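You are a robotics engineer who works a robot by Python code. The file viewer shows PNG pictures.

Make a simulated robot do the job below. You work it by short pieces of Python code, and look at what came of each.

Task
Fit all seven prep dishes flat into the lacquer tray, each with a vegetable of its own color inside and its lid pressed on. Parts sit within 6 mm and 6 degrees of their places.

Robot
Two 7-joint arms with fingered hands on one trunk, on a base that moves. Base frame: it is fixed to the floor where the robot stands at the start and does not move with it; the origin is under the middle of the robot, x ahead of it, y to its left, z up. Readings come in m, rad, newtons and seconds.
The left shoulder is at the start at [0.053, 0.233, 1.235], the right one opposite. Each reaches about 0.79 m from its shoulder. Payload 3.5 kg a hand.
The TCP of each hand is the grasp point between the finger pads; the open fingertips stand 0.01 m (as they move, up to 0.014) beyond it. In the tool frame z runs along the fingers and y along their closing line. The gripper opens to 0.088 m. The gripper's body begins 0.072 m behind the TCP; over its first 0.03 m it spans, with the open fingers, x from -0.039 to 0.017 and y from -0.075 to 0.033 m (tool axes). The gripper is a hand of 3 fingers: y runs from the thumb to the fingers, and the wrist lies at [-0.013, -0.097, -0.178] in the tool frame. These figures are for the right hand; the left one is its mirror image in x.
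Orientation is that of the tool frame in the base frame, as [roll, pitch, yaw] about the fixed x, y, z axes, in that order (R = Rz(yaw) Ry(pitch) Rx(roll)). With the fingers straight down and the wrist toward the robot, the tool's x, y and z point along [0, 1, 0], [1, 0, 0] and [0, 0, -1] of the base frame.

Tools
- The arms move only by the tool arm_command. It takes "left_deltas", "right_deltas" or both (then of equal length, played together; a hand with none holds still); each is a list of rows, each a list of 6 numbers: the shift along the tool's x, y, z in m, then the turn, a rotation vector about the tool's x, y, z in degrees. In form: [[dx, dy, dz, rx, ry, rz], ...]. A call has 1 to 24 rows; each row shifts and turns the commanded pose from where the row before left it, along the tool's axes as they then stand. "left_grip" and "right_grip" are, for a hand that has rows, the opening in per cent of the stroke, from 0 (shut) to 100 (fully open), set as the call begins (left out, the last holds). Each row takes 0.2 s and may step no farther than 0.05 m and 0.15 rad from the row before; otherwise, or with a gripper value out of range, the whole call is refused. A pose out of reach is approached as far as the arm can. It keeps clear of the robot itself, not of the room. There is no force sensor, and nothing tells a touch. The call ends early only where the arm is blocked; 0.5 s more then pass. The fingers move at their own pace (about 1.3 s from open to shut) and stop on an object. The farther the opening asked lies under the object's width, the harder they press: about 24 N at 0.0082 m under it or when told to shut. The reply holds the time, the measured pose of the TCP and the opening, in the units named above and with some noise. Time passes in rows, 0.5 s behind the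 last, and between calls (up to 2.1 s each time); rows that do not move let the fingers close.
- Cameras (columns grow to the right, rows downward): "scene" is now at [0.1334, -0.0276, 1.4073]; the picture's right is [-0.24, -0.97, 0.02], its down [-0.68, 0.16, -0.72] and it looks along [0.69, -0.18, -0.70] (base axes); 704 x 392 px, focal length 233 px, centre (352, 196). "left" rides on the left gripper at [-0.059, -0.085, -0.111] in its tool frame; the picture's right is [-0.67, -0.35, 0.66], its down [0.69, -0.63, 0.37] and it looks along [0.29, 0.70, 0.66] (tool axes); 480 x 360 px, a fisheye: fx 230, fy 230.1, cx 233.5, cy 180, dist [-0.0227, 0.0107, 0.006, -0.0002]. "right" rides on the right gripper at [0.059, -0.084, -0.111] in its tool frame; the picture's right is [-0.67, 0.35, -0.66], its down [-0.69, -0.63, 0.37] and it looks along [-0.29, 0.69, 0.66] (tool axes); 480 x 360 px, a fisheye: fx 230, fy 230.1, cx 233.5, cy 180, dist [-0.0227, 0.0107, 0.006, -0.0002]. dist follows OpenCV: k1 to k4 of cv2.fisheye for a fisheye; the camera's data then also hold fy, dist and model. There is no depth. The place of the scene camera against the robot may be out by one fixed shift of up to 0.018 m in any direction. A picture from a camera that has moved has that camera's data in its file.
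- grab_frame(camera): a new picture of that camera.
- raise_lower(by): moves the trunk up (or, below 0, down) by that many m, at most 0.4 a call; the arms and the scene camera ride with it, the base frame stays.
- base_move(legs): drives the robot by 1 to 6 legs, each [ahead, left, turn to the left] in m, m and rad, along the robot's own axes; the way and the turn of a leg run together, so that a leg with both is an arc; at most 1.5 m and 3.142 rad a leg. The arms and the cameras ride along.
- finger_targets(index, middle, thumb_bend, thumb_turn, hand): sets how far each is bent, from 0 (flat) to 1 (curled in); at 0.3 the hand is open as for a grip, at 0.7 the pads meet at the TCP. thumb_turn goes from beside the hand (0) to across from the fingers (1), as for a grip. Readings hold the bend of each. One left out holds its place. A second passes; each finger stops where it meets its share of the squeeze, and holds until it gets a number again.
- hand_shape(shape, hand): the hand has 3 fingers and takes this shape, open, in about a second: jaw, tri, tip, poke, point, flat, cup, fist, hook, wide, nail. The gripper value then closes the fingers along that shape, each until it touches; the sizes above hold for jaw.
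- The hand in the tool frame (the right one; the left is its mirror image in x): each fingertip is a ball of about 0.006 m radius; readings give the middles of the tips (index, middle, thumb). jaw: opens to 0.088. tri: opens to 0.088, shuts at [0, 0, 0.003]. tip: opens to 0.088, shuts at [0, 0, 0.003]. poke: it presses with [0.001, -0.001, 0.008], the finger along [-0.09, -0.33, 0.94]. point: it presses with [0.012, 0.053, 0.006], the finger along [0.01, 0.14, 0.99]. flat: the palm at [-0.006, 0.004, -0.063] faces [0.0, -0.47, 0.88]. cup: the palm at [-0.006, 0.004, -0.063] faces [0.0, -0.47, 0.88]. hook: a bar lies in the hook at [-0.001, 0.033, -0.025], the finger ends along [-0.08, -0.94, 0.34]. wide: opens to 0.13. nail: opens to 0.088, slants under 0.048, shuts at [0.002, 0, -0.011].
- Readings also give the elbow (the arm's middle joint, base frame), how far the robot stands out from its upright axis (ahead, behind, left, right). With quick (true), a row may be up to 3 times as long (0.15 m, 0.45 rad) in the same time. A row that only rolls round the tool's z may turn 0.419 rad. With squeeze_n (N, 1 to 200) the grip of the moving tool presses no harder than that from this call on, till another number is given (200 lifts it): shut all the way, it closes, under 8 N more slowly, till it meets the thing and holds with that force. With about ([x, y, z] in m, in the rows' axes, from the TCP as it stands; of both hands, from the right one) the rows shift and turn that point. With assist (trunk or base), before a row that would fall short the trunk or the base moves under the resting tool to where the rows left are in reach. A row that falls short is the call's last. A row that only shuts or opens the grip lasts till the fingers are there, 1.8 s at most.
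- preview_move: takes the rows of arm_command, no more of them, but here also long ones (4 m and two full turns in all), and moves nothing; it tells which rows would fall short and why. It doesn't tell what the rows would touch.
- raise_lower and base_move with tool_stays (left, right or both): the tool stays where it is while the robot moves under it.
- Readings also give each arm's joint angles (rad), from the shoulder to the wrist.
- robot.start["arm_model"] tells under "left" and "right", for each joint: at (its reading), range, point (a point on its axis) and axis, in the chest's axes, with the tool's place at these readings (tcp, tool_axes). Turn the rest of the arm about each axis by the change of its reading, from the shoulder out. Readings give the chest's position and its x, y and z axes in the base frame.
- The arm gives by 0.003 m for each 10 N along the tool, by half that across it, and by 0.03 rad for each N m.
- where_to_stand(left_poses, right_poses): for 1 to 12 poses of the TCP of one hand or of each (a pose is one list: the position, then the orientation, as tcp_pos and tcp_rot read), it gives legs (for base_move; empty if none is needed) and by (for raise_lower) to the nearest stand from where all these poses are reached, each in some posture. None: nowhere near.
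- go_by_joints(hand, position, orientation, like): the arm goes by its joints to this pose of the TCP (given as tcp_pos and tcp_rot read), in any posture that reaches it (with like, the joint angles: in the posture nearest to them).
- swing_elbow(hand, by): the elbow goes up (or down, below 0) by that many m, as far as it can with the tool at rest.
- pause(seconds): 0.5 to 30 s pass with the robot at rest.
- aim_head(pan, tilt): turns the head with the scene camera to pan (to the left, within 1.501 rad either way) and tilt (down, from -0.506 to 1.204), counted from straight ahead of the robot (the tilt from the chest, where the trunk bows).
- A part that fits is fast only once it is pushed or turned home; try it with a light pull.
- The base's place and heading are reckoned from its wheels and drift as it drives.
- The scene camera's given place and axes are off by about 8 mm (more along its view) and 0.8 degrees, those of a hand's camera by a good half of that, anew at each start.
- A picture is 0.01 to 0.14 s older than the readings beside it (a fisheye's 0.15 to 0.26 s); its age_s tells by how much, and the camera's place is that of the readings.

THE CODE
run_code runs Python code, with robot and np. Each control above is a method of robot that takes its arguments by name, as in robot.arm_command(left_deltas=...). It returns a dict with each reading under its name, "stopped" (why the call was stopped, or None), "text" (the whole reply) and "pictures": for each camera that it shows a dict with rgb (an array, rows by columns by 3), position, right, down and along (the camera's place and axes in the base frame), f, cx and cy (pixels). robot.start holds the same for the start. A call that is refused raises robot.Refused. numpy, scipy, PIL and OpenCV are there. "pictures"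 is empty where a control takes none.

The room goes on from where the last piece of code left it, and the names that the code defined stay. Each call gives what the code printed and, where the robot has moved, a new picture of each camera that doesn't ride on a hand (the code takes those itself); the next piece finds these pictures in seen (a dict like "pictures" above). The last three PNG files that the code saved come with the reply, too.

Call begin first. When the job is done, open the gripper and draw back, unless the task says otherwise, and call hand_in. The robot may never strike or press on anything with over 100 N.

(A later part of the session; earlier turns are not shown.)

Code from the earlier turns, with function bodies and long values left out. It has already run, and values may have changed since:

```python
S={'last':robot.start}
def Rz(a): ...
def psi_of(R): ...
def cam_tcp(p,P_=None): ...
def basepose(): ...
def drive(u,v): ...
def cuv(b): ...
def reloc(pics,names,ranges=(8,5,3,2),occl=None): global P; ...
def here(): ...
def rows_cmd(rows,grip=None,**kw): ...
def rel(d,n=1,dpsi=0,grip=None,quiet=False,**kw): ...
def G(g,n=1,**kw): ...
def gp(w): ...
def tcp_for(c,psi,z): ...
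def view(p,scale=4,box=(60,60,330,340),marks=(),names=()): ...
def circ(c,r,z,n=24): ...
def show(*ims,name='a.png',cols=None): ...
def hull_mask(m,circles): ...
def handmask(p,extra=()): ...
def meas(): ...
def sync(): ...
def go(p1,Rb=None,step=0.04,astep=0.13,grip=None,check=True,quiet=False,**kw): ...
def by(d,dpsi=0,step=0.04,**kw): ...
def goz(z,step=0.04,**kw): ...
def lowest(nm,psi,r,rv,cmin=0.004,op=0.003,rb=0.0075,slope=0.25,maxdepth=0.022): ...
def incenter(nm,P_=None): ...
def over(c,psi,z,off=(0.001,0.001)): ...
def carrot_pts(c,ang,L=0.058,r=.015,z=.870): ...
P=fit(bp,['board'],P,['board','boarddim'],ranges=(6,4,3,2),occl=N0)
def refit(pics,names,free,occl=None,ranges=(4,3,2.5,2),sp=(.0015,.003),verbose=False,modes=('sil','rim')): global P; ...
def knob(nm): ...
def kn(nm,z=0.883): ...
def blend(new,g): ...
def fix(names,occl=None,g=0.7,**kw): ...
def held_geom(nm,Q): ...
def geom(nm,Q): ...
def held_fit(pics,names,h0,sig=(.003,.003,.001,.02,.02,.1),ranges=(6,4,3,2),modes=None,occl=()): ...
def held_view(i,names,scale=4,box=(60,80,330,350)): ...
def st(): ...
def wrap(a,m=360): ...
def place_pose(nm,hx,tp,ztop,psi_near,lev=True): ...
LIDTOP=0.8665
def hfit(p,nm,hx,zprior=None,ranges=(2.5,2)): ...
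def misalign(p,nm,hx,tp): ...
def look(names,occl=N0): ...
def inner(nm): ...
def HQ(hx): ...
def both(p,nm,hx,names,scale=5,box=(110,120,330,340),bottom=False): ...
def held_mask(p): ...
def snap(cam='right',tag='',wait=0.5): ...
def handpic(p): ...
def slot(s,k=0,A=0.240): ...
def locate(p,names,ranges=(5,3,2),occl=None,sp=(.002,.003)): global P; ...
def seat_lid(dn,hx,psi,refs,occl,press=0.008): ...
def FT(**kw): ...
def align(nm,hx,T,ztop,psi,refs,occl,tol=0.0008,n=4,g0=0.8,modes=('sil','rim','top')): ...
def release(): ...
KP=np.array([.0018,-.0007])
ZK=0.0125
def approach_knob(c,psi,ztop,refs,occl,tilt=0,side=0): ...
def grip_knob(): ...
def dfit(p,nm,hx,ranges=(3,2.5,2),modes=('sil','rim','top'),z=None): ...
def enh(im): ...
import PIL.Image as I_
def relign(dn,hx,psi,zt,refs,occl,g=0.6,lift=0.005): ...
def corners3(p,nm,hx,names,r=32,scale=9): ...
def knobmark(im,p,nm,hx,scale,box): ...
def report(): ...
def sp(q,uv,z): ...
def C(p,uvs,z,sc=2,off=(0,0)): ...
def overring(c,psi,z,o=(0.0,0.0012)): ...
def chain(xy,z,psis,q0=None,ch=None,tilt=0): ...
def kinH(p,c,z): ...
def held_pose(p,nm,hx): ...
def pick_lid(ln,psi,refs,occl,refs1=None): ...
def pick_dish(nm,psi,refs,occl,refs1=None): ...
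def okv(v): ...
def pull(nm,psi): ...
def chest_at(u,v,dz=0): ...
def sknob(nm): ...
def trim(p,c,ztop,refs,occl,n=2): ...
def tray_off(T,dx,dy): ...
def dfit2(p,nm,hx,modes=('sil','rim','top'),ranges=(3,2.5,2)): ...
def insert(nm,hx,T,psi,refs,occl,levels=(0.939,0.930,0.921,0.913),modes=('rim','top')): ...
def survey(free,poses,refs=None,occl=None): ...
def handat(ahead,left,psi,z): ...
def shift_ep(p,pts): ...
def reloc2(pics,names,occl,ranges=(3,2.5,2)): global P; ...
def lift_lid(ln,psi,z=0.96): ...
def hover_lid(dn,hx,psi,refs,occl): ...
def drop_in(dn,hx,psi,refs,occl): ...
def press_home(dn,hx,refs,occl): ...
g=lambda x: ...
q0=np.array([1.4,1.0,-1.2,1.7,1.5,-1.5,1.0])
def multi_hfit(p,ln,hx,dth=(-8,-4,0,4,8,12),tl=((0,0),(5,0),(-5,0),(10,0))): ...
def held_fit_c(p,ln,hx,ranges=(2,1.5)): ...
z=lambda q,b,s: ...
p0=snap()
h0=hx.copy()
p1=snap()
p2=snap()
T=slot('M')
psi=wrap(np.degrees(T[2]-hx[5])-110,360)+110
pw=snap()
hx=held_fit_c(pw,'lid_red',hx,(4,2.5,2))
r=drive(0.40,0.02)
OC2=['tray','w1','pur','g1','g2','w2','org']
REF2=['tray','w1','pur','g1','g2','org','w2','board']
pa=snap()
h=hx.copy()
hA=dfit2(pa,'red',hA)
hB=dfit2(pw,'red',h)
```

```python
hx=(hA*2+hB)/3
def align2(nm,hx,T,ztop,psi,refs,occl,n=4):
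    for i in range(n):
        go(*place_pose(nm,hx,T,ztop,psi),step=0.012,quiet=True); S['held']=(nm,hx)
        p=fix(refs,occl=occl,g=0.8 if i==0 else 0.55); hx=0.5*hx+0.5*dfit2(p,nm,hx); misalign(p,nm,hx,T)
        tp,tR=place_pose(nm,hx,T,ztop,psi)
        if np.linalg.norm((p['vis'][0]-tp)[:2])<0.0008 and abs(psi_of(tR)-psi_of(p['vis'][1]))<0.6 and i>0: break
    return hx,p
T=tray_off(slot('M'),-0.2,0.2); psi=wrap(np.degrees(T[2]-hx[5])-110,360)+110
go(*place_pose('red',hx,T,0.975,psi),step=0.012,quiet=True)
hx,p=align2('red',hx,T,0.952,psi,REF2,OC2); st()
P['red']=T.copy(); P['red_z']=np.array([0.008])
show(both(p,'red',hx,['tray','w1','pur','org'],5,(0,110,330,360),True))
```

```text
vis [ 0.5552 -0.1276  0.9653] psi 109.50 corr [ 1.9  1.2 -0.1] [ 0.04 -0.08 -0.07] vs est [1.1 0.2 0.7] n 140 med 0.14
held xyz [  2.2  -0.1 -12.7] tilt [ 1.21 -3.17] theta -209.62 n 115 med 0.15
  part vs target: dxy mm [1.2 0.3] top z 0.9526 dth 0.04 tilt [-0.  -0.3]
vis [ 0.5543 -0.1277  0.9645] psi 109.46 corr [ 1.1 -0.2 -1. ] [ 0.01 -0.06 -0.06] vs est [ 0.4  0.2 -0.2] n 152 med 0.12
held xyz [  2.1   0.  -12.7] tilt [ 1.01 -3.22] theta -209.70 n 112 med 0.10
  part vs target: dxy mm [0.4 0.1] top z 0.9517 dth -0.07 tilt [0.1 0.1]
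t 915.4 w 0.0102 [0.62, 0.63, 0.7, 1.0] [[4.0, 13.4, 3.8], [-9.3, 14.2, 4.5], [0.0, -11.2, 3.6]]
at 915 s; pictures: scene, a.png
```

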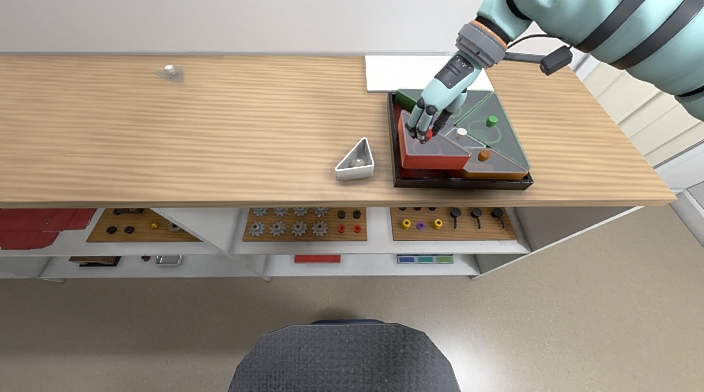

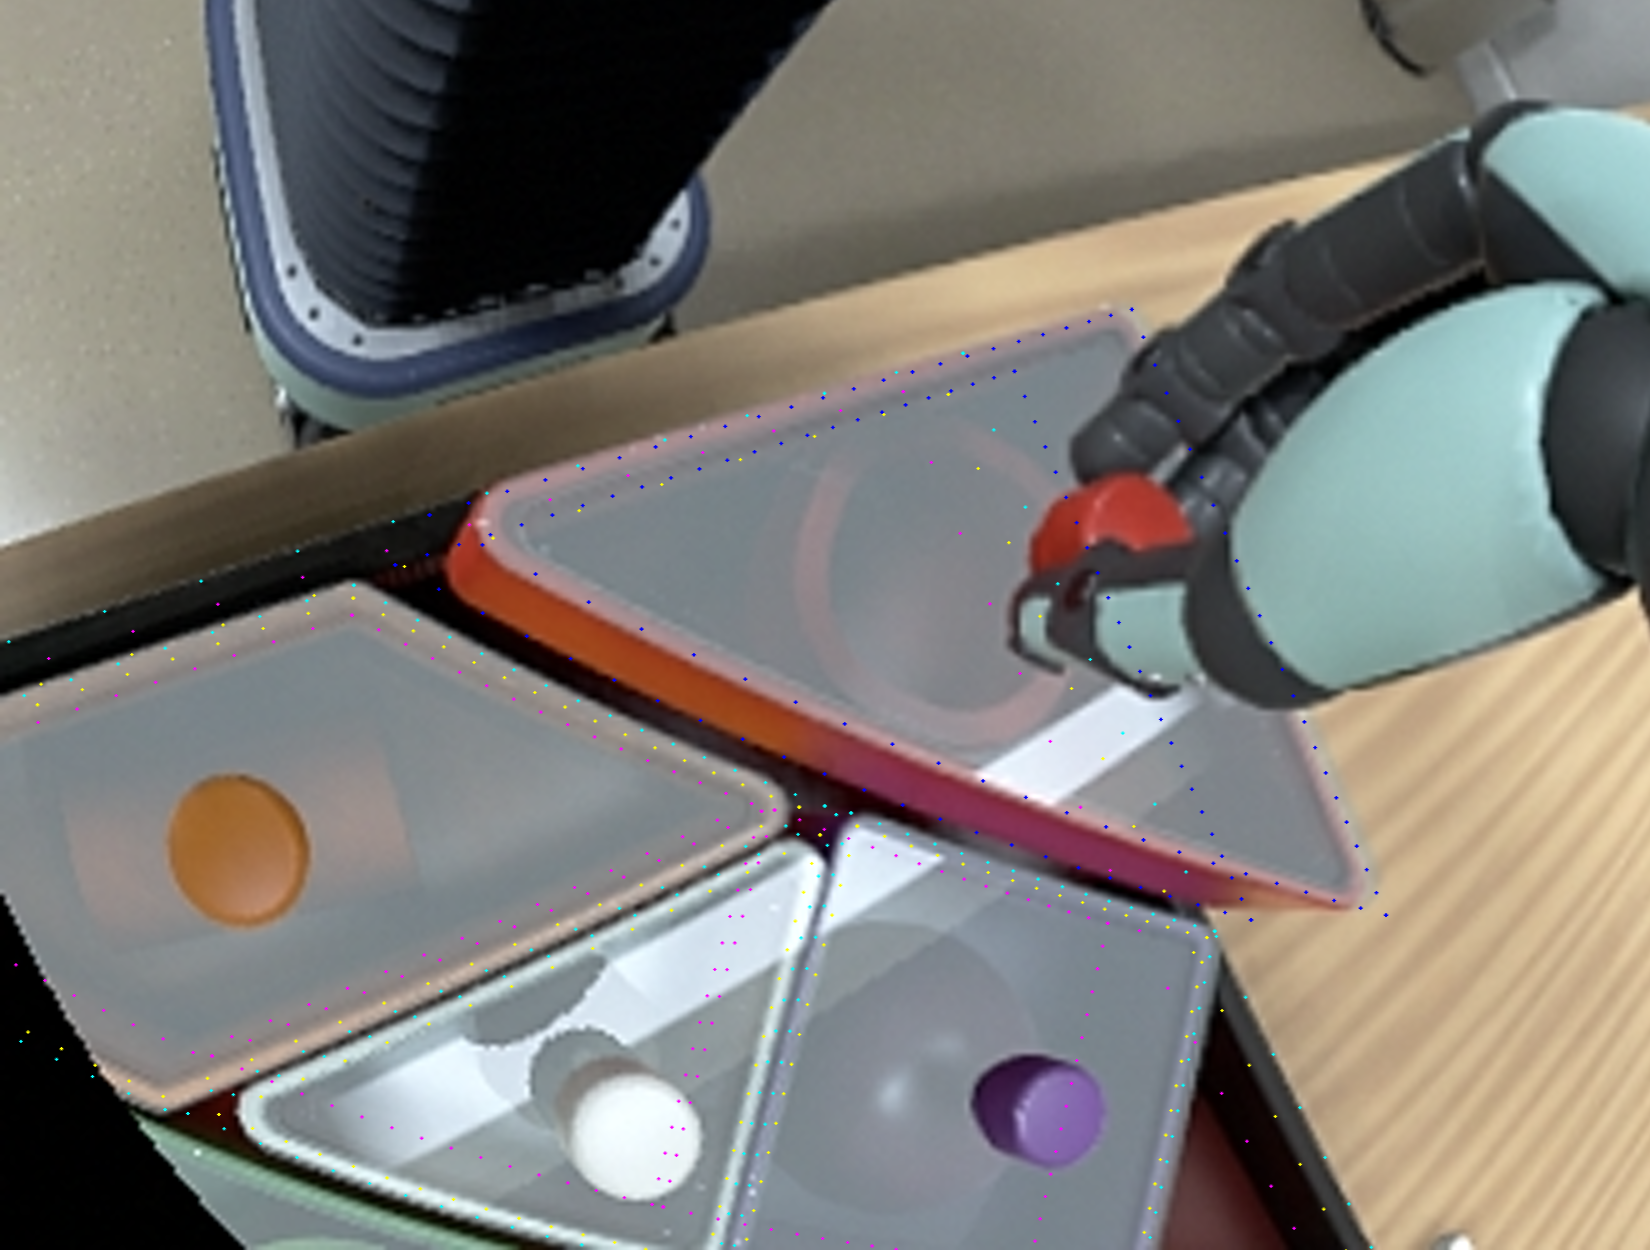

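```python
ok,qs,hx=insert('red',hx,T,psi,REF2,OC2,levels=(0.940,0.931,0.922,0.913)); st(); print(ok)
show(both(qs[-1],'red',hx,['tray','w1','pur','org'],5,(0,110,330,360),False))
```

```text
vis [ 0.5543 -0.1275  0.9531] psi 109.42 corr [ 0.1  0.6 -0.9] [ 0.    0.   -0.08] vs est [0.3 0.3 0.3] n 113 med 0.15
held xyz [  2.1   0.2 -12.8] tilt [ 1.12 -2.85] theta -209.45 n 85 med 0.21
  part vs target: dxy mm [0.3 0.3] top z 0.9403 dth -0.12 tilt [ 0.2 -0. ]
vis [ 0.5537 -0.1276  0.9438] psi 109.49 corr [0.2 1.  1. ] [ 0.04 -0.02 -0.09] vs est [-0.2  0.2 -0. ] n 96 med 0.22
held xyz [  2.    0.5 -12.7] tilt [ 1.07 -3.24] theta -209.46 n 84 med 0.13
  part vs target: dxy mm [-0.3  0.2] top z 0.9310 dth -0.05 tilt [0.2 0.1]
vis [ 0.5548 -0.127   0.934 ] psi 109.47 corr [ 0.3  1.3 -0.2] [ 0.05 -0.08 -0.08] vs est [ 0.8  0.8 -0.8] n 102 med 0.21
held xyz [  1.9   0.6 -12.7] tilt [ 1.2  -3.37] theta -209.39 n 86 med 0.14
  part vs target: dxy mm [0.8 0.8] top z 0.9212 dth -0.07 tilt [0.2 0. ]
vis [ 0.5545 -0.1279  0.9257] psi 109.55 corr [ 1.6  0.5 -0.2] [ 0.02 -0.07 -0.09] vs est [ 0.5 -0.1 -0.1] n 90 med 0.25
held xyz [  1.8   0.6 -12.7] tilt [ 1.2  -3.45] theta -209.46 n 85 med 0.13
  part vs target: dxy mm [ 0.5 -0.2] top z 0.9129 dth 0.01 tilt [0.1 0.1]
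vis [ 0.554  -0.127   0.9204] psi 109.45 corr [ 1.   0.5 -0.3] [ 0.03 -0.08 -0.09] vs est [0.1 0.8 1.7] n 86 med 0.21
   cmd z 0.9188  give 1.7 mm
  part vs target: dxy mm [0.1 0.8] top z 0.9077 dth -0.06 tilt [-0.3  0.1]
t 922.4 w 0.0099 [0.63, 0.63, 0.7, 1.0] [[5.2, 14.5, 3.5], [-9.1, 13.5, 3.2], [0.0, -11.2, 3.6]]
True
at 922 s; pictures: scene, a.png
```

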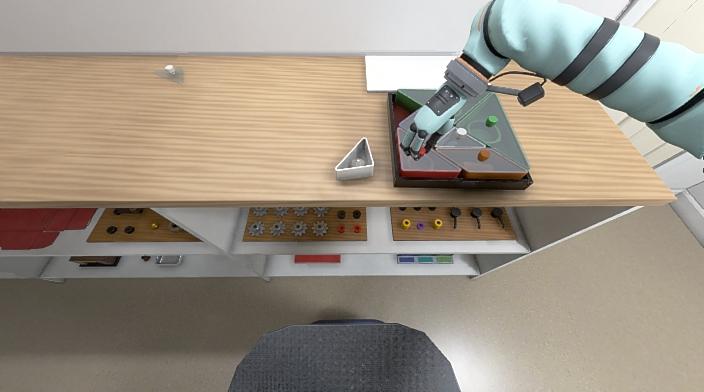

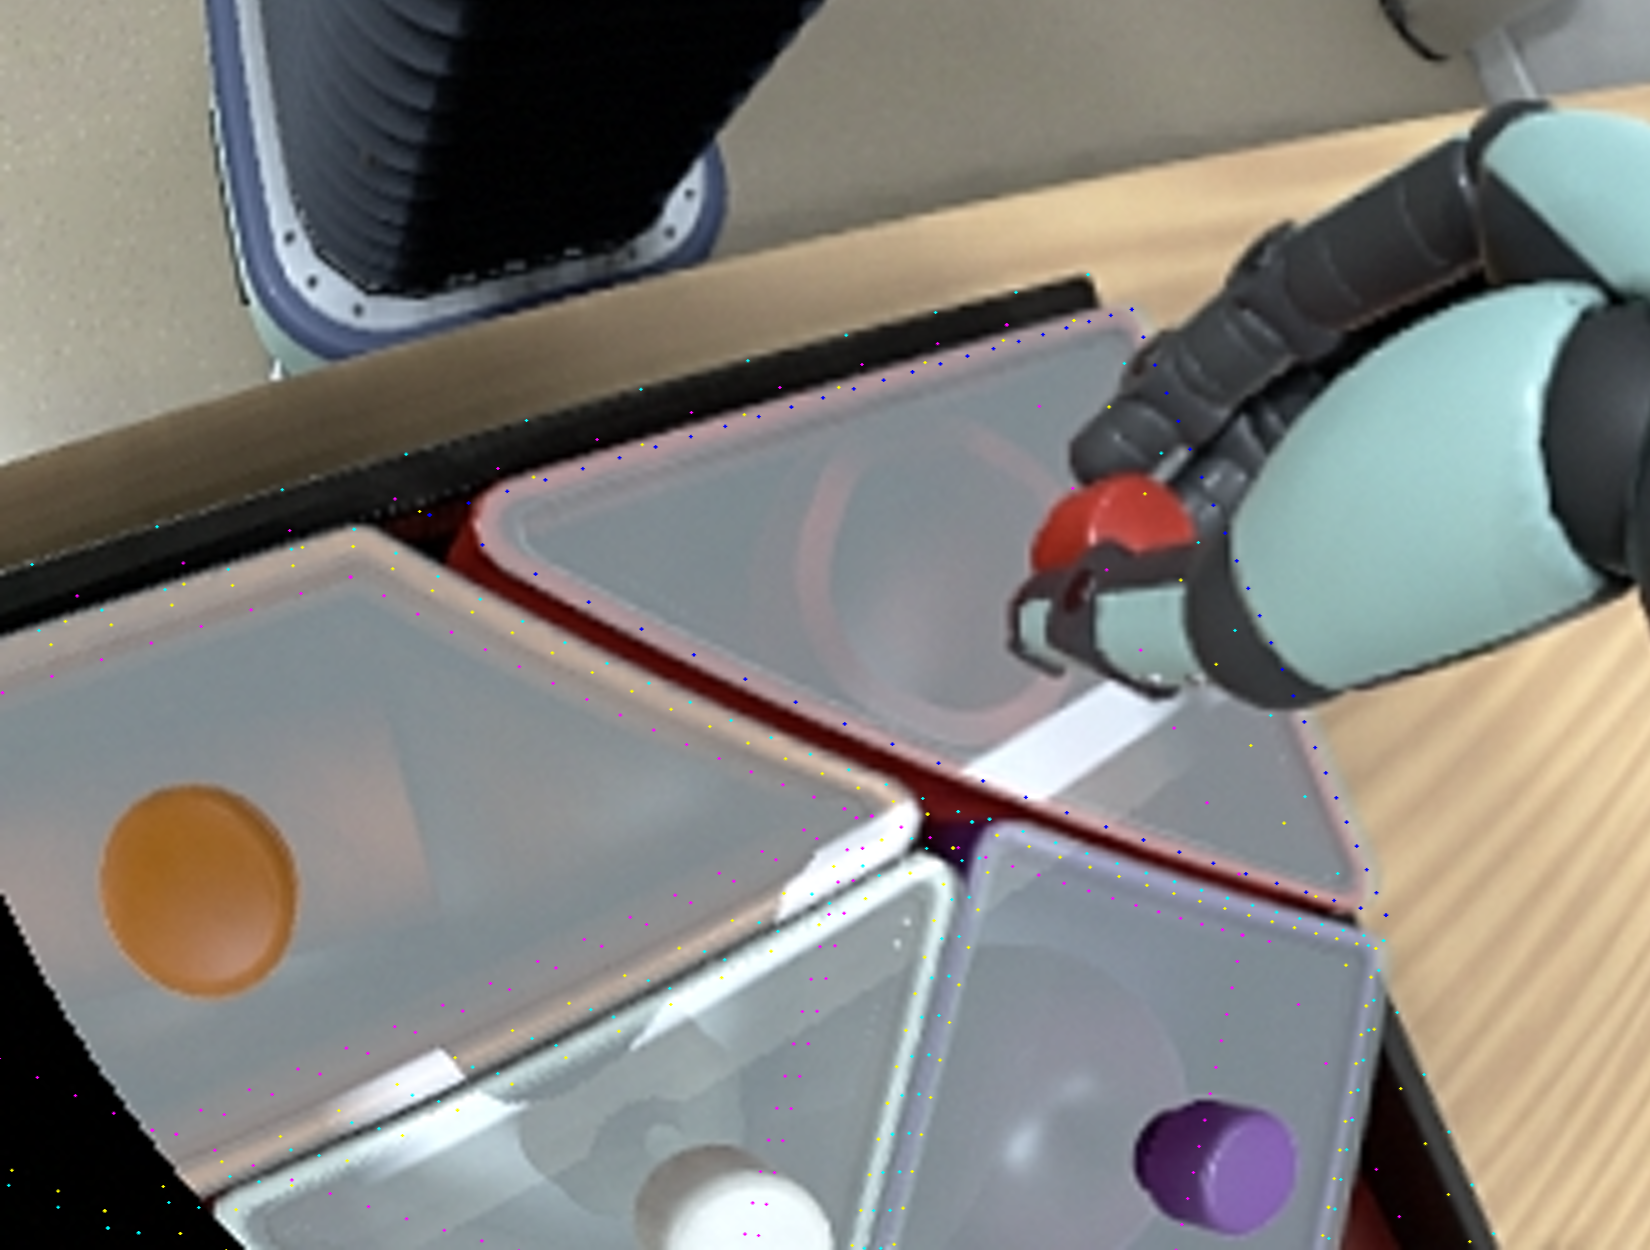

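```python
release(); by([0,0,0.045],quiet=True)
P['lid_red']=P['red'].copy(); P['lid_red_z']=np.array([0.043])
OC=['tray','w1','pur','g1','g2','w2','org','red']; REF=['tray','w1','pur','g1','g2','board','org','w2','red']
ps=survey(['red','org','g2','g1','pur','w1','tray'],[((0.63,-0.16),60),((0.66,-0.19),10)])
show(*[view(q,2,(0,0,480,360),names=['g1','g2','tray','pur','w1','org','red']) for q in ps])
u,v=0.32,0.56
print('lid',cuv(knob('lid_w2')),chain(knob('lid_w2'),0.879,range(0,61,10),q0=q0,ch=chest_at(u,v)))
print('mid',chain([0.80,0.36],0.879,range(0,-61,-15),q0=q0,ch=chest_at(u,v)),chain([0.80,0.36],0.879,range(0,106,15),q0=q0,ch=chest_at(u,v)))
for u,v in ((0.40,0.10),(0.42,0.05)):
    print(u,v,'dish',chain(knob('w2'),0.912,range(15,91,15),q0=q0,ch=chest_at(u,v)),'slot',chain(sknob('w2'),0.92,range(45,106,15),q0=q0,ch=chest_at(u,v)))
```

```text
t 924.4 w 0.0282 [0.61, 0.6, 0.57, 1.0] [[4.4, 18.4, 3.5], [-9.4, 17.2, 3.0], [-3.0, -26.4, 3.7]]
t 925.7 w 0.0361 [0.54, 0.56, 0.53, 1.0] [[6.3, 25.0, 3.5], [-8.8, 22.6, 1.9], [-3.7, -25.3, 2.4]]
vis [ 0.6287 -0.1607  0.9996] psi 60.13 corr [1.4 0.6 0.4] [ 0.1  -0.08 -0.14] vs est [ 0.2 -0.8 -0.7] n 390 med 0.22
vis [ 0.6589 -0.1882  1.0009] psi 9.90 corr [ 1.2 -0.1 -1.5] [ 0.04  0.07 -0.17] vs est [-1.   0.2  0. ] n 430 med 0.16
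red [ 0.558  -0.1312 -1.7426] moved [0.5 0.7] 0.2 deg sd [0.3 0.3 2.8]
org [ 0.5287 -0.2387  1.4003] moved [0.3 0.8] -0.1 deg sd [0.4 0.4 4.3]
g2 [ 0.6087 -0.3028 -2.531 ] moved [0.3 0.4] -0.0 deg sd [0.5 0.4 4.2]
g1 [ 0.7012 -0.239  -0.9608] moved [0.2 0.1] 0.1 deg sd [0.4 0.4 3. ]
pur [ 0.6315 -0.1662  0.6097] moved [0.2 0.1] 0.0 deg sd [0.4 0.3 5.5]
w1 [ 0.5823 -0.2174  2.1821] moved [0.3 0.4] -0.1 deg sd [0.4 0.4 5.6]
tray [ 0.6229 -0.2249 -0.1771] moved [ 0.5 -0. ] -0.1 deg sd [0.5 0.3 3.2]
n [648, 643] med [0.15, 0.14]
w1 S1 off (tray axes) mm [-1.3  0.2] deg 0.2
pur Q off (tray axes) mm [-1.9 -0.7] deg 0.1
g1 L2 off (tray axes) mm [-0.5 -0.1] deg 0.1
g2 L1 off (tray axes) mm [-0.2  0.8] deg 0.1
red M off (tray axes) mm [-0.4  0.8] deg 0.3
org P off (tray axes) mm [-0.3 -0.2] deg 0.4
lid [-0.3917  0.4932] 0:0.9/1.06/0.9 10:0.9/1.05/0.9 20:0.9/1.04/0.8 30:0.8/1.04/0.7 40:0.6/1.05/0.6 50:0.2/1.08/0.2 60:!
mid 0:1.9/1.06/0.6 -15:1.9/1.05/0.6 -30:1.9/1.06/0.6 -45:1.8/1.08/0.4 -60:1.7/1.16/0.2 0:1.9/1.06/0.6 15:1.9/1.05/0.6 30:1.8/1.05/0.7 45:1.7/1.04/0.8 60:1.6/1.02/0.9 75:1.4/1.01/0.7 90:1.3/1.01/0.6 105:1.1/1.01/0.5
0.4 0.1 dish 15:2.2/1.08/0.3 30:2.2/1.06/0.3 45:2.1/1.06/0.4 60:2.0/1.05/0.5 75:1.9/1.04/0.6 90:1.8/1.03/0.6 slot 45:1.4/1.06/0.9 60:1.3/1.04/0.7 75:1.1/1.03/0.6 90:0.9/1.04/0.5 105:0.6/1.07/0.4
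0.42 0.05 dish 15:2.1/1.08/0.4 30:2.0/1.06/0.5 45:2.0/1.05/0.5 60:1.9/1.05/0.6 75:1.8/1.04/0.7 90:1.6/1.03/0.7 slot 45:1.3/1.06/1.0 60:1.2/1.04/0.8 75:0.9/1.04/0.7 90:0.7/1.05/0.6 105:!
at 932 s; pictures: scene, a.png
```

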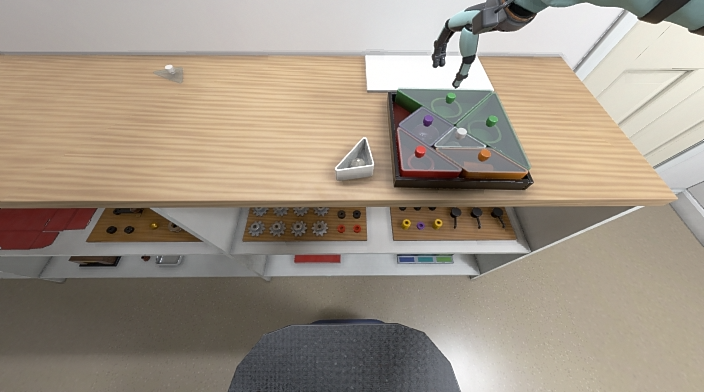

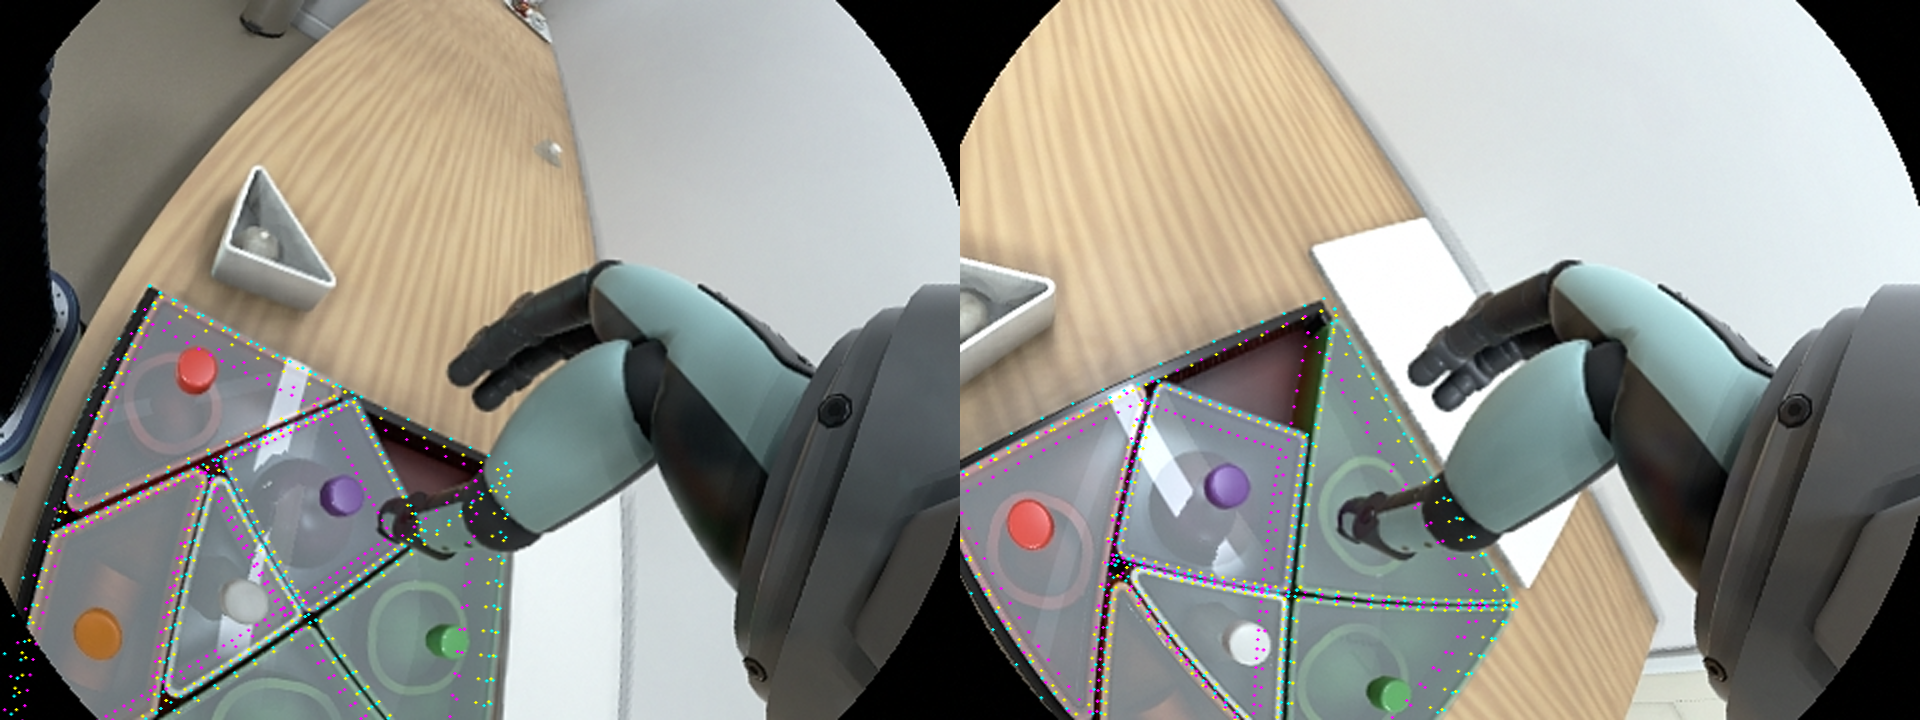

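```python
go(*handat(0.58,-0.14,10,1.01),grip=gp(0.036),quiet=True)
r=drive(0.32,0.56); sync(); print(S['est'][0],psi_of(S['est'][1]))
pa=snap(); RW=['lid_w2','board']
show(view(pa,3,(0,0,480,360),names=RW+['w2','tray']))
```

```text
legs [[0.085, 0.539, 0.0]] now [0.3252 0.5543] -0.1501744795166307 stands out [0.638, 0.264, 0.563, 0.48]
[0.8207 0.3761 1.01  ] 9.804703040335276
at 937 s; pictures: scene, a.png
```

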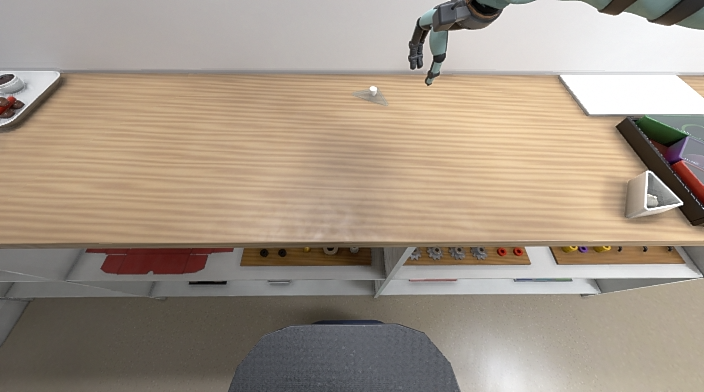

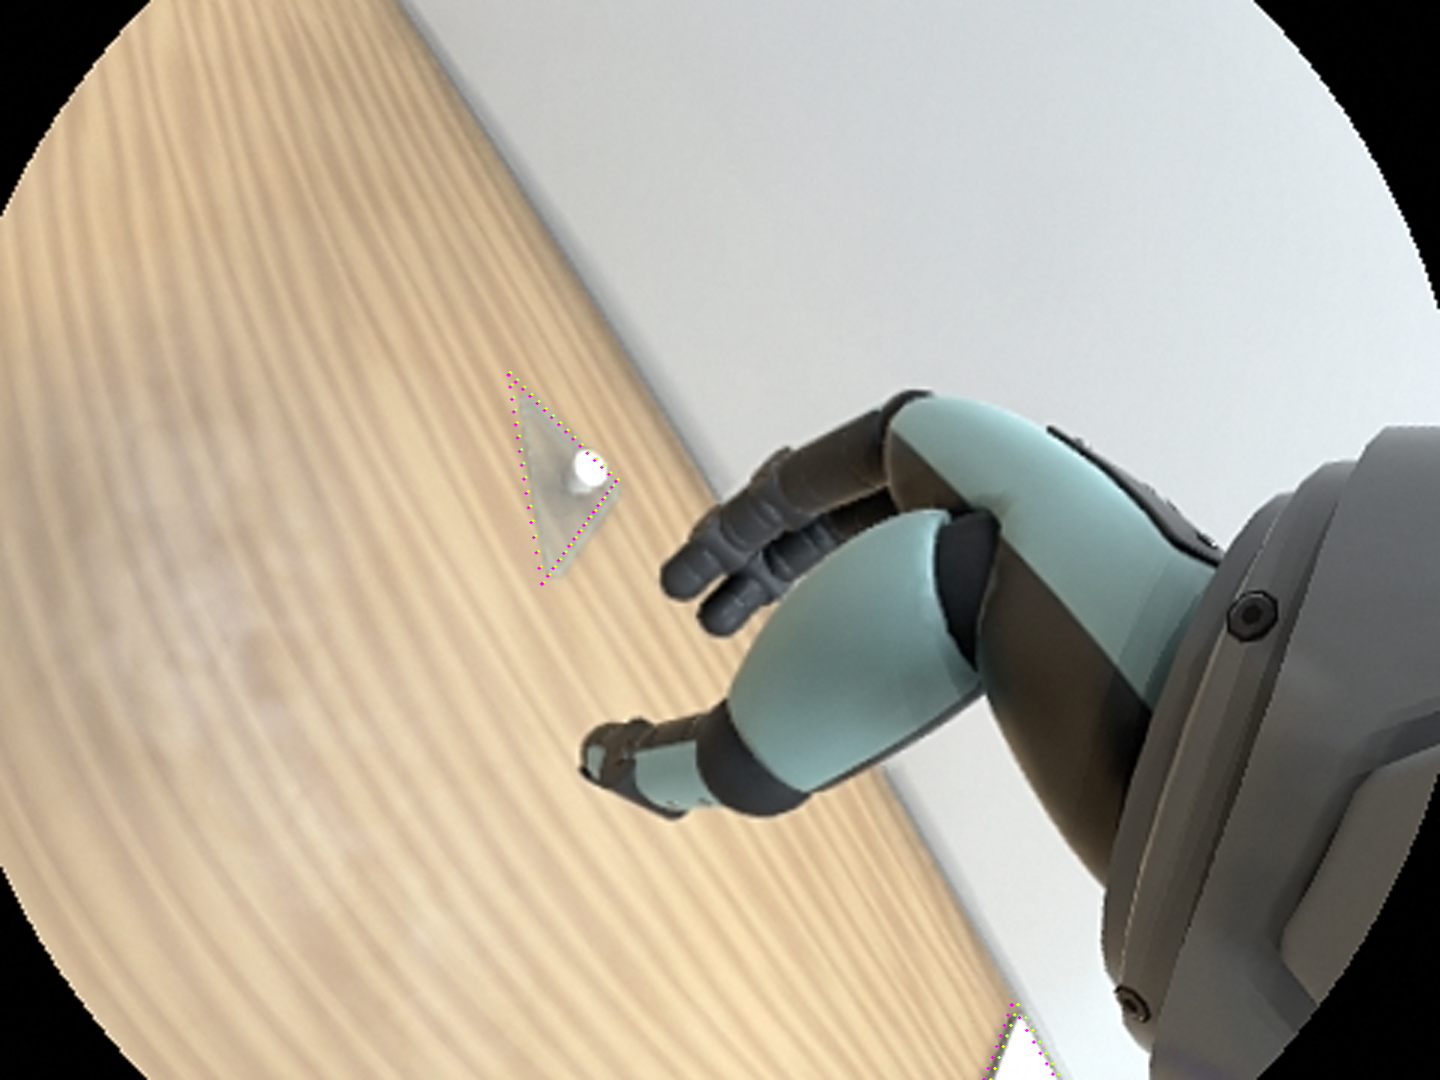

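```python
shift_ep(pa,[((590/3,468/3),LIDTOP+.017,knob('lid_w2'))]); sync()
psi=3
p,v=pick_lid('lid_w2',psi,['lid_w2'],[]); p,v=trim(p,knob('lid_w2'),LIDTOP,['lid_w2'],[]); print(p['tcp'][0])
show(view(p,6,(110,130,310,310),marks=[circ(knob('lid_w2'),.009,LIDTOP+.017)],names=['lid_w2']))
```

```text
shift mm [0.3 6.5]
go [0.9636 0.4315 0.95  ] psi 3.0 read-err [-2.1  1.1  1.2] [ 0.19  0.14 -0.05] w 0.0353 elb 1.13
vis [0.9607 0.4329 0.9512] psi 3.06 corr [-0.9  0.2 -0.2] [-0.01  0.03  0.04] vs est [-1.9  0.8  0.6] n 78 med 0.18
lid_w2 [0.9596 0.4328 1.7508] moved [ 0.8 -0.4] -0.4 deg sd [1.6 1.6 8. ]
n [78] med [0.16]
vis [0.9625 0.4314 0.909 ] psi 3.03 corr [-0.5  0.1  0.1] [-0.01  0.01  0.02] vs est [ 0.8  0.7 -0. ] n 72 med 0.11
vis [0.9621 0.4298 0.8965] psi 3.07 corr [-0.1  0.9  0.2] [-0.   -0.    0.03] vs est [ 0.4 -1.   0.5] n 70 med 0.10
vis [0.9622 0.43   0.8788] psi 3.06 corr [-0.8  0.3 -0. ] [ 0.01  0.   -0.01] vs est [ 0.6 -0.7 -0.2] n 54 med 0.18
knob in H [  1.3  -0.1 -12.3]
knob in H [  1.3  -0.1 -12.3]
[0.9626 0.4293 0.8794]
at 945 s; pictures: scene, a.png
```

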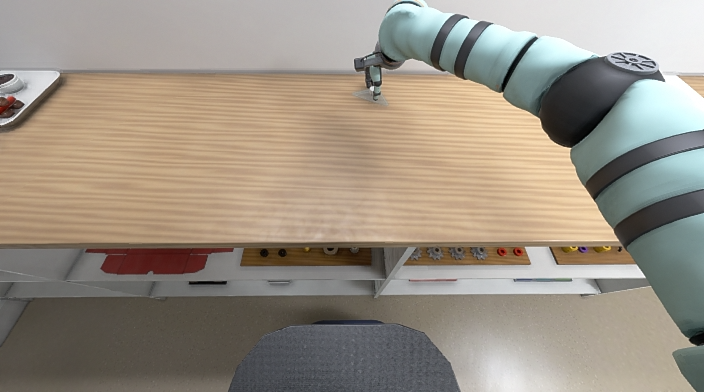

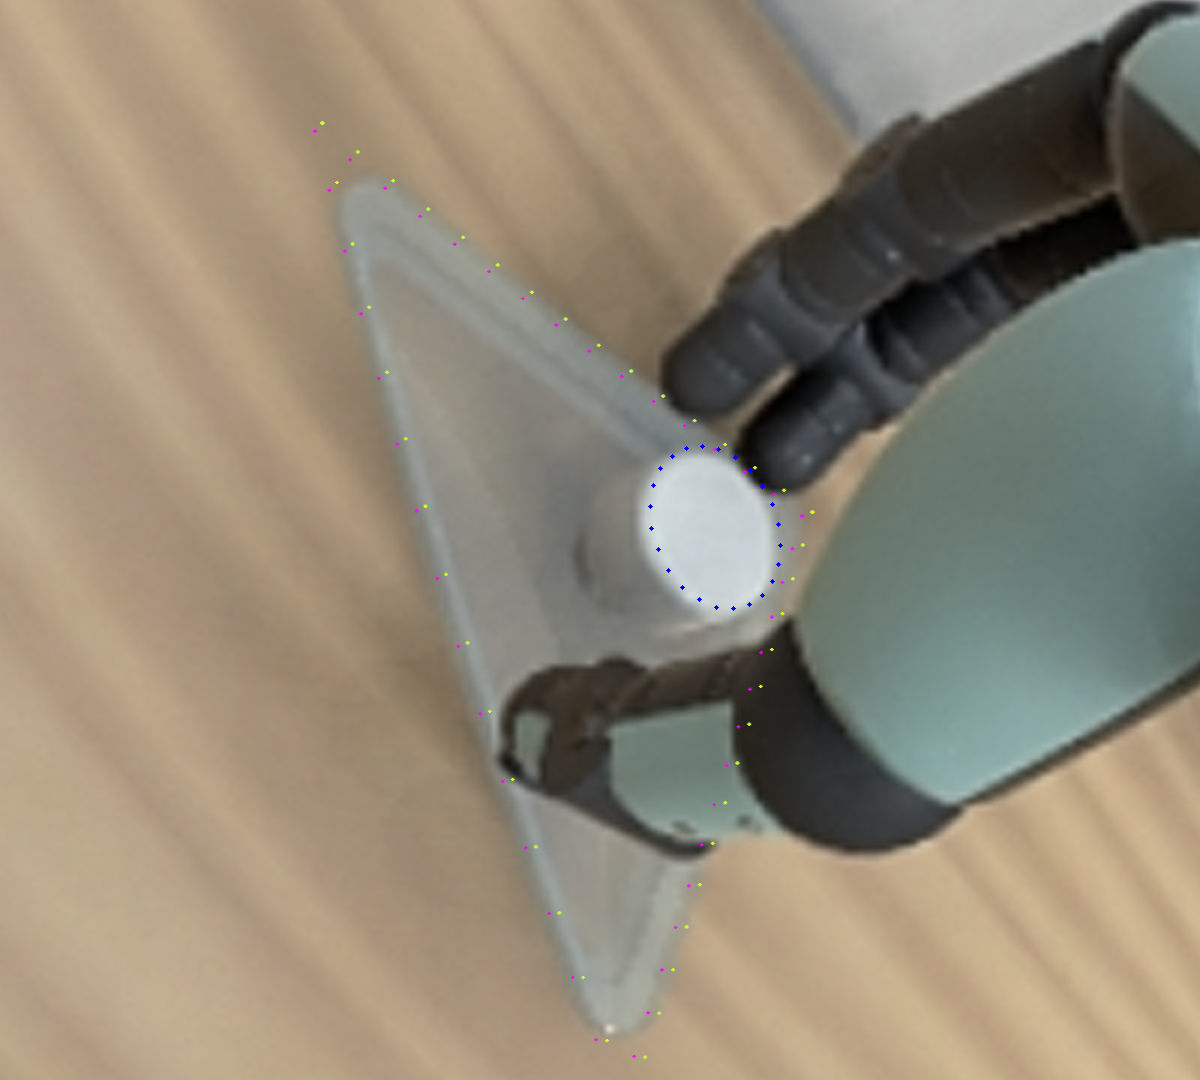

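```python
by(Rz(psi)@np.array([-0.0012,0.0005,0]),quiet=True)
hx,p=lift_lid('lid_w2',psi,0.93)
go(*over([0.80,0.36],-48,0.93),step=0.02,astep=0.08); p=snap(); hx=multi_hfit(p,'lid_w2',hx,dth=(-8,-4,0,4,8),tl=((0,0),(4,0),(-4,0))); st()
show(both(p,'lid_w2',hx,[],5,(110,130,310,310)))
```

```text
t 946.4 w 0.0236 [0.6, 0.6, 0.57, 1.0] [[4.5, 16.4, 3.9], [-9.0, 16.9, 3.0], [1.0, -20.8, 3.0]]
t 947.7 w 0.0097 [0.62, 0.62, 0.67, 1.0] [[5.9, 14.6, 2.1], [-10.6, 15.2, 4.4], [-0.4, -10.1, 3.2]]
t 948.2 w 0.0092 [0.63, 0.62, 0.67, 1.0] [[6.1, 13.9, 2.9], [-9.4, 15.5, 4.0], [-0.4, -10.1, 3.2]]
held xyz [  3.8  -1.6 -12. ] tilt [1.57 1.14] theta 97.47 sd [0.53 0.55 0.46] [1.71 1.38 1.28] n [64] med [0.16]
held xyz [  3.7  -2.3 -12.1] tilt [0.75 1.77] theta 97.16 sd [0.53 0.55 0.47] [1.7  1.38 1.27] n [64] med [0.17]
held xyz [  2.9  -2.5 -11.8] tilt [-0.4   0.27] theta 96.53 sd [0.53 0.57 0.48] [1.74 1.47 1.25] n [64] med [0.29]
t 951.9 w 0.0093 [0.62, 0.61, 0.67, 1.0] [[5.5, 14.2, 3.7], [-9.4, 15.5, 4.0], [-0.4, -10.1, 3.2]]
go [0.8014 0.3599 0.93  ] psi -48.0 read-err [-1.2  2.2  0.8] [ 0.24 -0.1   0.14] w 0.0092 elb 1.19
51 [  2.5  -2.7 -11.5] [ 0.6 -1.8 98.5]
51 [  2.3  -2.9 -11.6] [ 1.8 -2.5 99.3]
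50 [  4.1  -1.  -12.1] [-3.   1.5 95.2]
t 955.2 w 0.0092 [0.62, 0.61, 0.67, 1.0] [[5.5, 14.2, 3.7], [-9.4, 15.5, 4.0], [-0.4, -10.1, 3.2]]
at 955 s; pictures: scene, a.png
```

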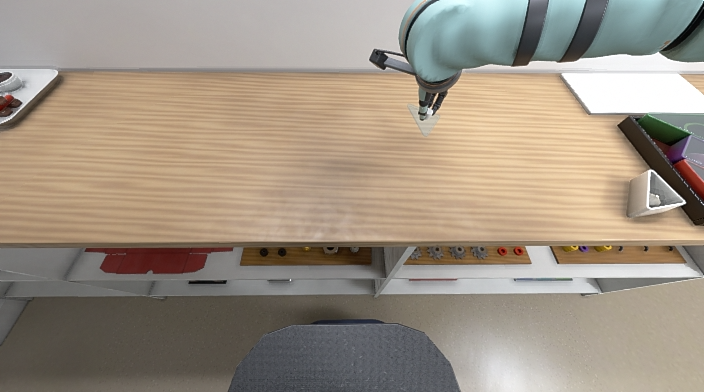

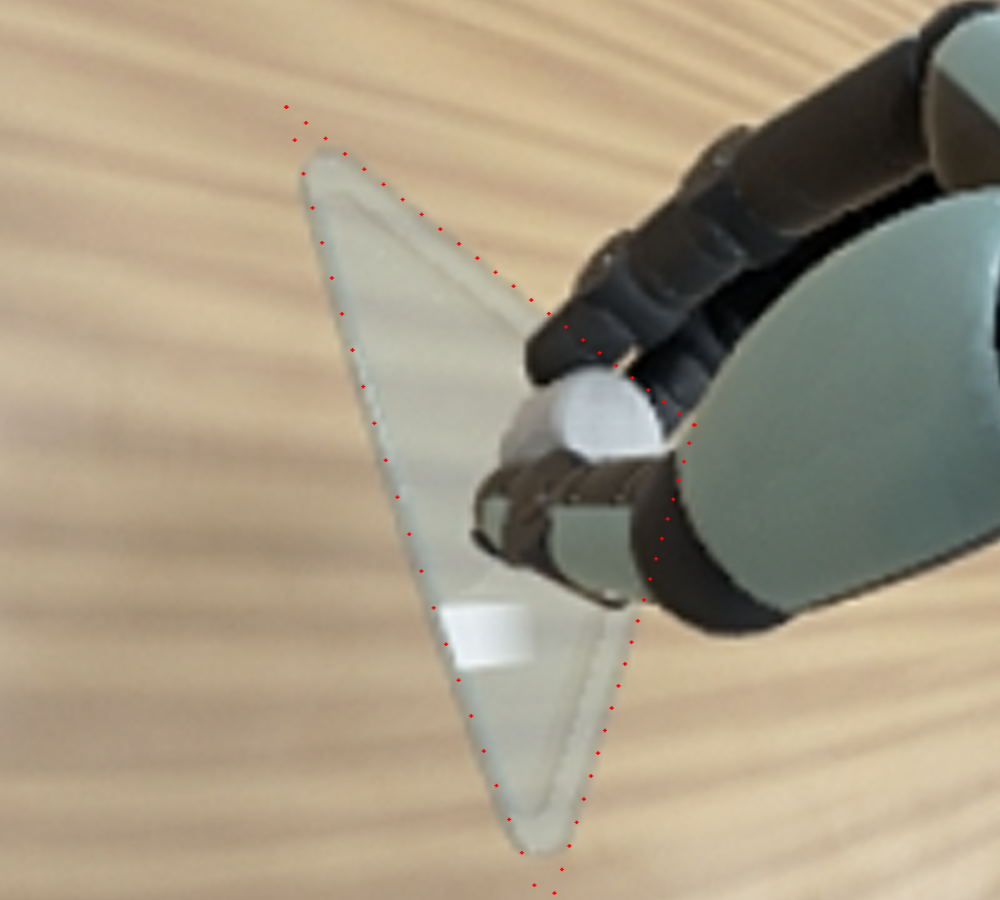

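```python
hx=np.array([0.003,-0.002,-0.012,0,0,np.radians(97.2)])
goz(0.89,step=0.01,quiet=True); sync(); goz(0.8785,step=0.003,quiet=True)
p=snap(); p['vis']=cam_tcp(p); print(p['tcp'][0]); P['lid_w2']=held_pose(p,'lid_w2',hx); print(P['lid_w2'])
release(); goz(0.93,quiet=True); pq=snap()
refit([pq],['lid_w2'],['lid_w2'],occl=[],ranges=(4,3,2),modes=('grad',))
psi=np.degrees(P['lid_w2'][2])+45; print(psi)
go(*over(knob('lid_w2'),psi,0.94),grip=gp(0.036),quiet=True); pq2=snap()
refit([pq,pq2],['lid_w2'],['lid_w2'],occl=[],ranges=(4,3,2),modes=('grad',))
p,v=pick_lid('lid_w2',psi,['lid_w2'],[]); p,v=trim(p,knob('lid_w2'),LIDTOP,['lid_w2'],[]); print(p['tcp'][0])
show(view(p,6,(110,130,310,310),marks=[circ(knob('lid_w2'),.009,LIDTOP+.017)],names=['lid_w2']))
```

```text
[0.8027 0.3602 0.8777]
[0.8026 0.3617 0.8528]
t 958.9 w 0.0227 [0.6, 0.6, 0.58, 1.0] [[5.0, 16.4, 3.8], [-8.5, 16.5, 3.4], [-3.2, -19.2, 3.2]]
t 959.8 w 0.0339 [0.55, 0.55, 0.54, 1.0] [[5.1, 23.1, 3.2], [-8.8, 22.2, 2.7], [-3.8, -26.2, 2.5]]
lid_w2 [0.8032 0.3611 0.8384] moved [ 0.5 -0.6] -0.8 deg sd [1.6 1.5 7.3]
n [72] med [0.15]
93.03455665064942
lid_w2 [0.8017 0.3612 0.8377] moved [-1.5  0.1] -0.0 deg sd [1.1 1.1 5.9]
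n [72, 61] med [0.15, 0.1]
go [0.8009 0.3574 0.95  ] psi 93.0 read-err [ 0.4 -0.2 -0.4] [-0.15 -0.02  0.09] w 0.0349 elb 1.12
vis [0.8013 0.357  0.9494] psi 93.13 corr [-0.2 -0.2  0.3] [0. 0. 0.] vs est [ 0.4 -0.4 -0.6] n 64 med 0.08
lid_w2 [0.8018 0.3614 0.8378] moved [0.2 0.2] 0.0 deg sd [1.5 1.6 9.8]
n [64] med [0.08]
vis [0.8029 0.3551 0.9089] psi 93.13 corr [-0.4 -0.4 -0.8] [-0.02 -0.    0.02] vs est [ 1.5  0.3 -0.1] n 54 med 0.13
vis [0.8011 0.3542 0.8963] psi 93.11 corr [ 0.1 -0.  -0. ] [-0.   -0.02  0.02] vs est [-0.3 -0.5  0.3] n 51 med 0.11
vis [0.8021 0.3543 0.8809] psi 93.07 corr [0.8 0.3 0.2] [-0.   -0.02  0.02] vs est [ 0.7 -0.4  1.9] n 38 med 0.12
too few edges
knob in H [  2.5  -1.  -14.1]
knob in H [  2.5  -1.  -14.1]
vis [0.8026 0.3562 0.878 ] psi 93.00 corr [0.7 0.3 0.2] [-0.01 -0.03  0.02] vs est [1.  0.7 0.7] n 38 med 0.17
too few edges
knob in H [  0.6  -0.2 -11.3]
vis [0.8016 0.3553 0.879 ] psi 93.10 corr [-0.2  0.3  0.2] [-0.   -0.01  0.03] vs est [0.4 1.  0.4] n 38 med 0.17
too few edges
knob in H [  1.5  -0.3 -12.2]
[0.8014 0.3537 0.8795]
at 975 s; pictures: scene, a.png
```

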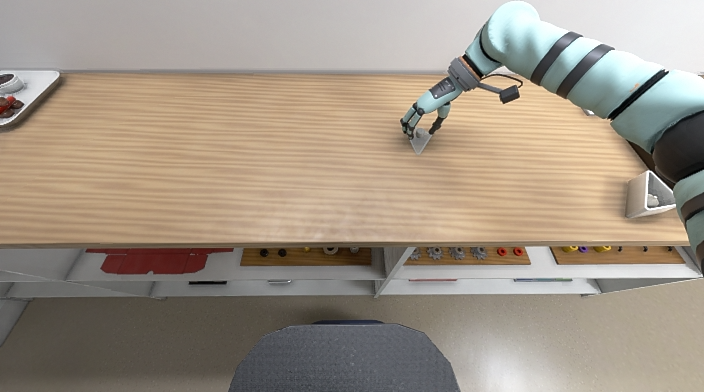

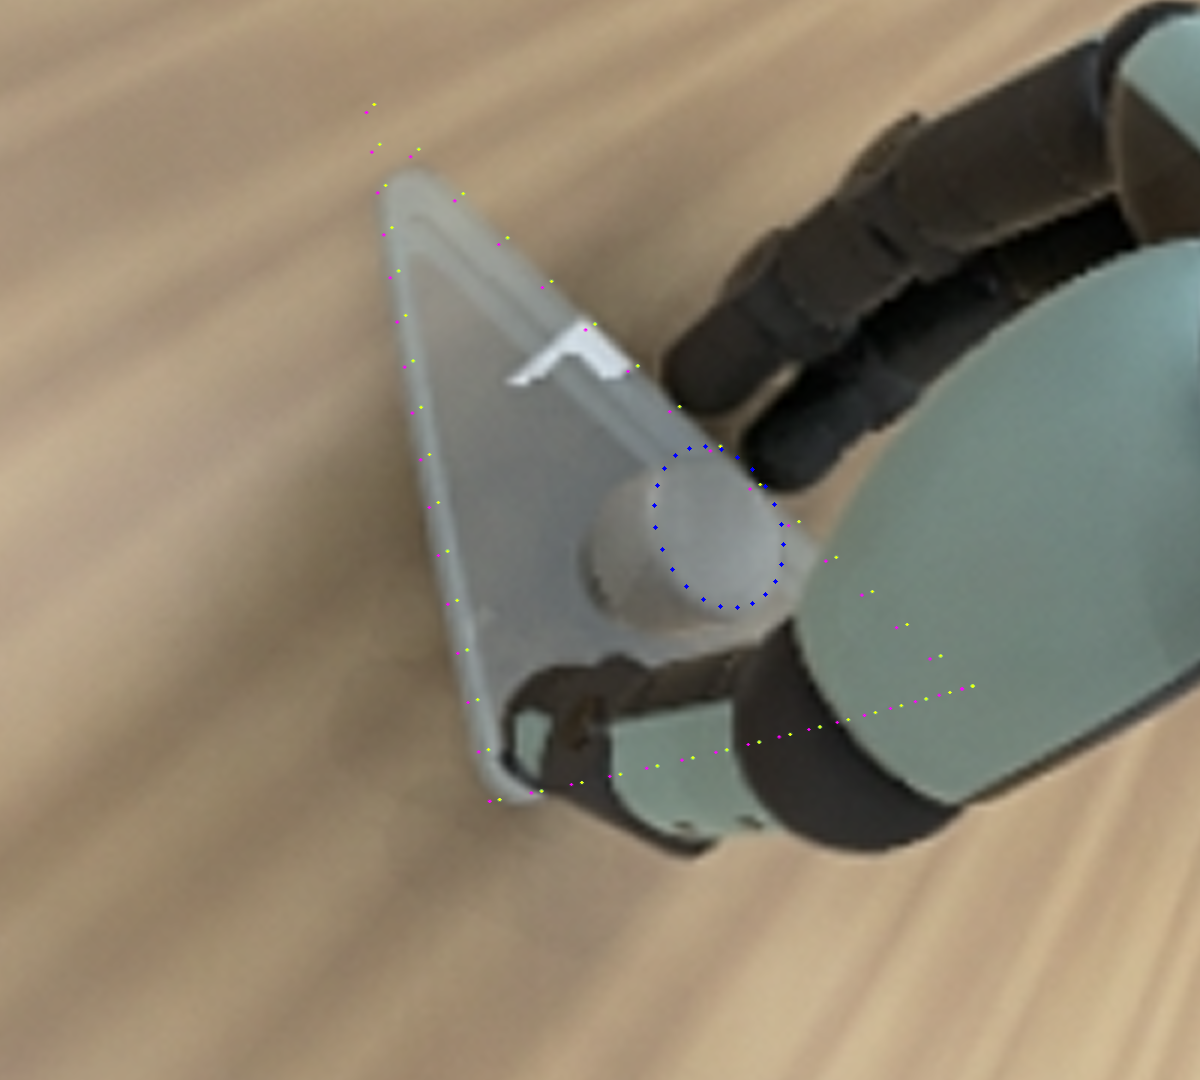

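```python
by(Rz(psi)@np.array([-0.0005,-0.0003,0]),quiet=True)
hx,p=lift_lid('lid_w2',psi,0.975)
a=both(p,'lid_w2',hx,[],4,(110,130,310,310))
psi=wrap(np.degrees(P['w2'][2]-hx[5])-45,360)+45; print(psi)
go(*handat(0.54,-0.04,psi,0.975),step=0.02,astep=0.08,quiet=True); pw=snap(); hx=held_fit_c(pw,'lid_w2',hx,(3,2))
r=drive(0.40,0.09); sync(); print(S['est'][0],psi_of(S['est'][1]),r['right_elbow'])
S['held']=('lid_w2',hx); pa=snap(); S['held']=None
show(both(pw,'lid_w2',hx,[],4,(110,130,310,310)),both(pa,'lid_w2',hx,['w2','tray','board','red'],2,(0,0,480,360)))
```

```text
t 976.0 w 0.0235 [0.6, 0.59, 0.57, 1.0] [[4.7, 17.3, 3.9], [-8.5, 16.7, 2.8], [1.4, -21.6, 3.3]]
t 977.3 w 0.0111 [0.61, 0.62, 0.68, 1.0] [[5.2, 15.4, 3.9], [-8.8, 14.4, 2.5], [1.0, -10.8, 2.7]]
t 977.8 w 0.0101 [0.62, 0.62, 0.69, 1.0] [[4.5, 14.4, 3.9], [-8.4, 14.2, 3.9], [1.0, -9.9, 4.5]]
held xyz [  2.5  -0.4 -12.4] tilt [ 0.45 -0.42] theta -46.32 sd [0.42 0.4  0.53] [1.69 1.24 1.08] n [43] med [0.09]
held xyz [  2.6  -0.5 -12.4] tilt [ 0.21 -0.6 ] theta -45.79 sd [0.44 0.42 0.54] [1.68 1.25 1.1 ] n [42] med [0.12]
held xyz [  2.8  -0.7 -12.3] tilt [ 0.33 -0.15] theta -45.28 sd [0.44 0.42 0.54] [1.66 1.23 1.08] n [41] med [0.08]
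t 982.3 w 0.0101 [0.62, 0.62, 0.69, 1.0] [[4.5, 14.4, 3.9], [-8.4, 14.2, 3.9], [0.1, -10.7, 3.8]]
46.379356462781516
held xyz [  2.9  -0.7 -12.3] tilt [ 0.64 -0.08] theta -44.84 n 41 med 0.10
legs [[-0.072, -0.471, 0.0]] now [0.3955 0.0953] -0.15817447951663072 stands out [0.575, 0.258, 0.563, 0.446]
[0.6464 0.0278 0.9745] 46.169404815546166 [0.3709, -0.2956, 1.1709]
at 990 s; pictures: scene, a.png
```

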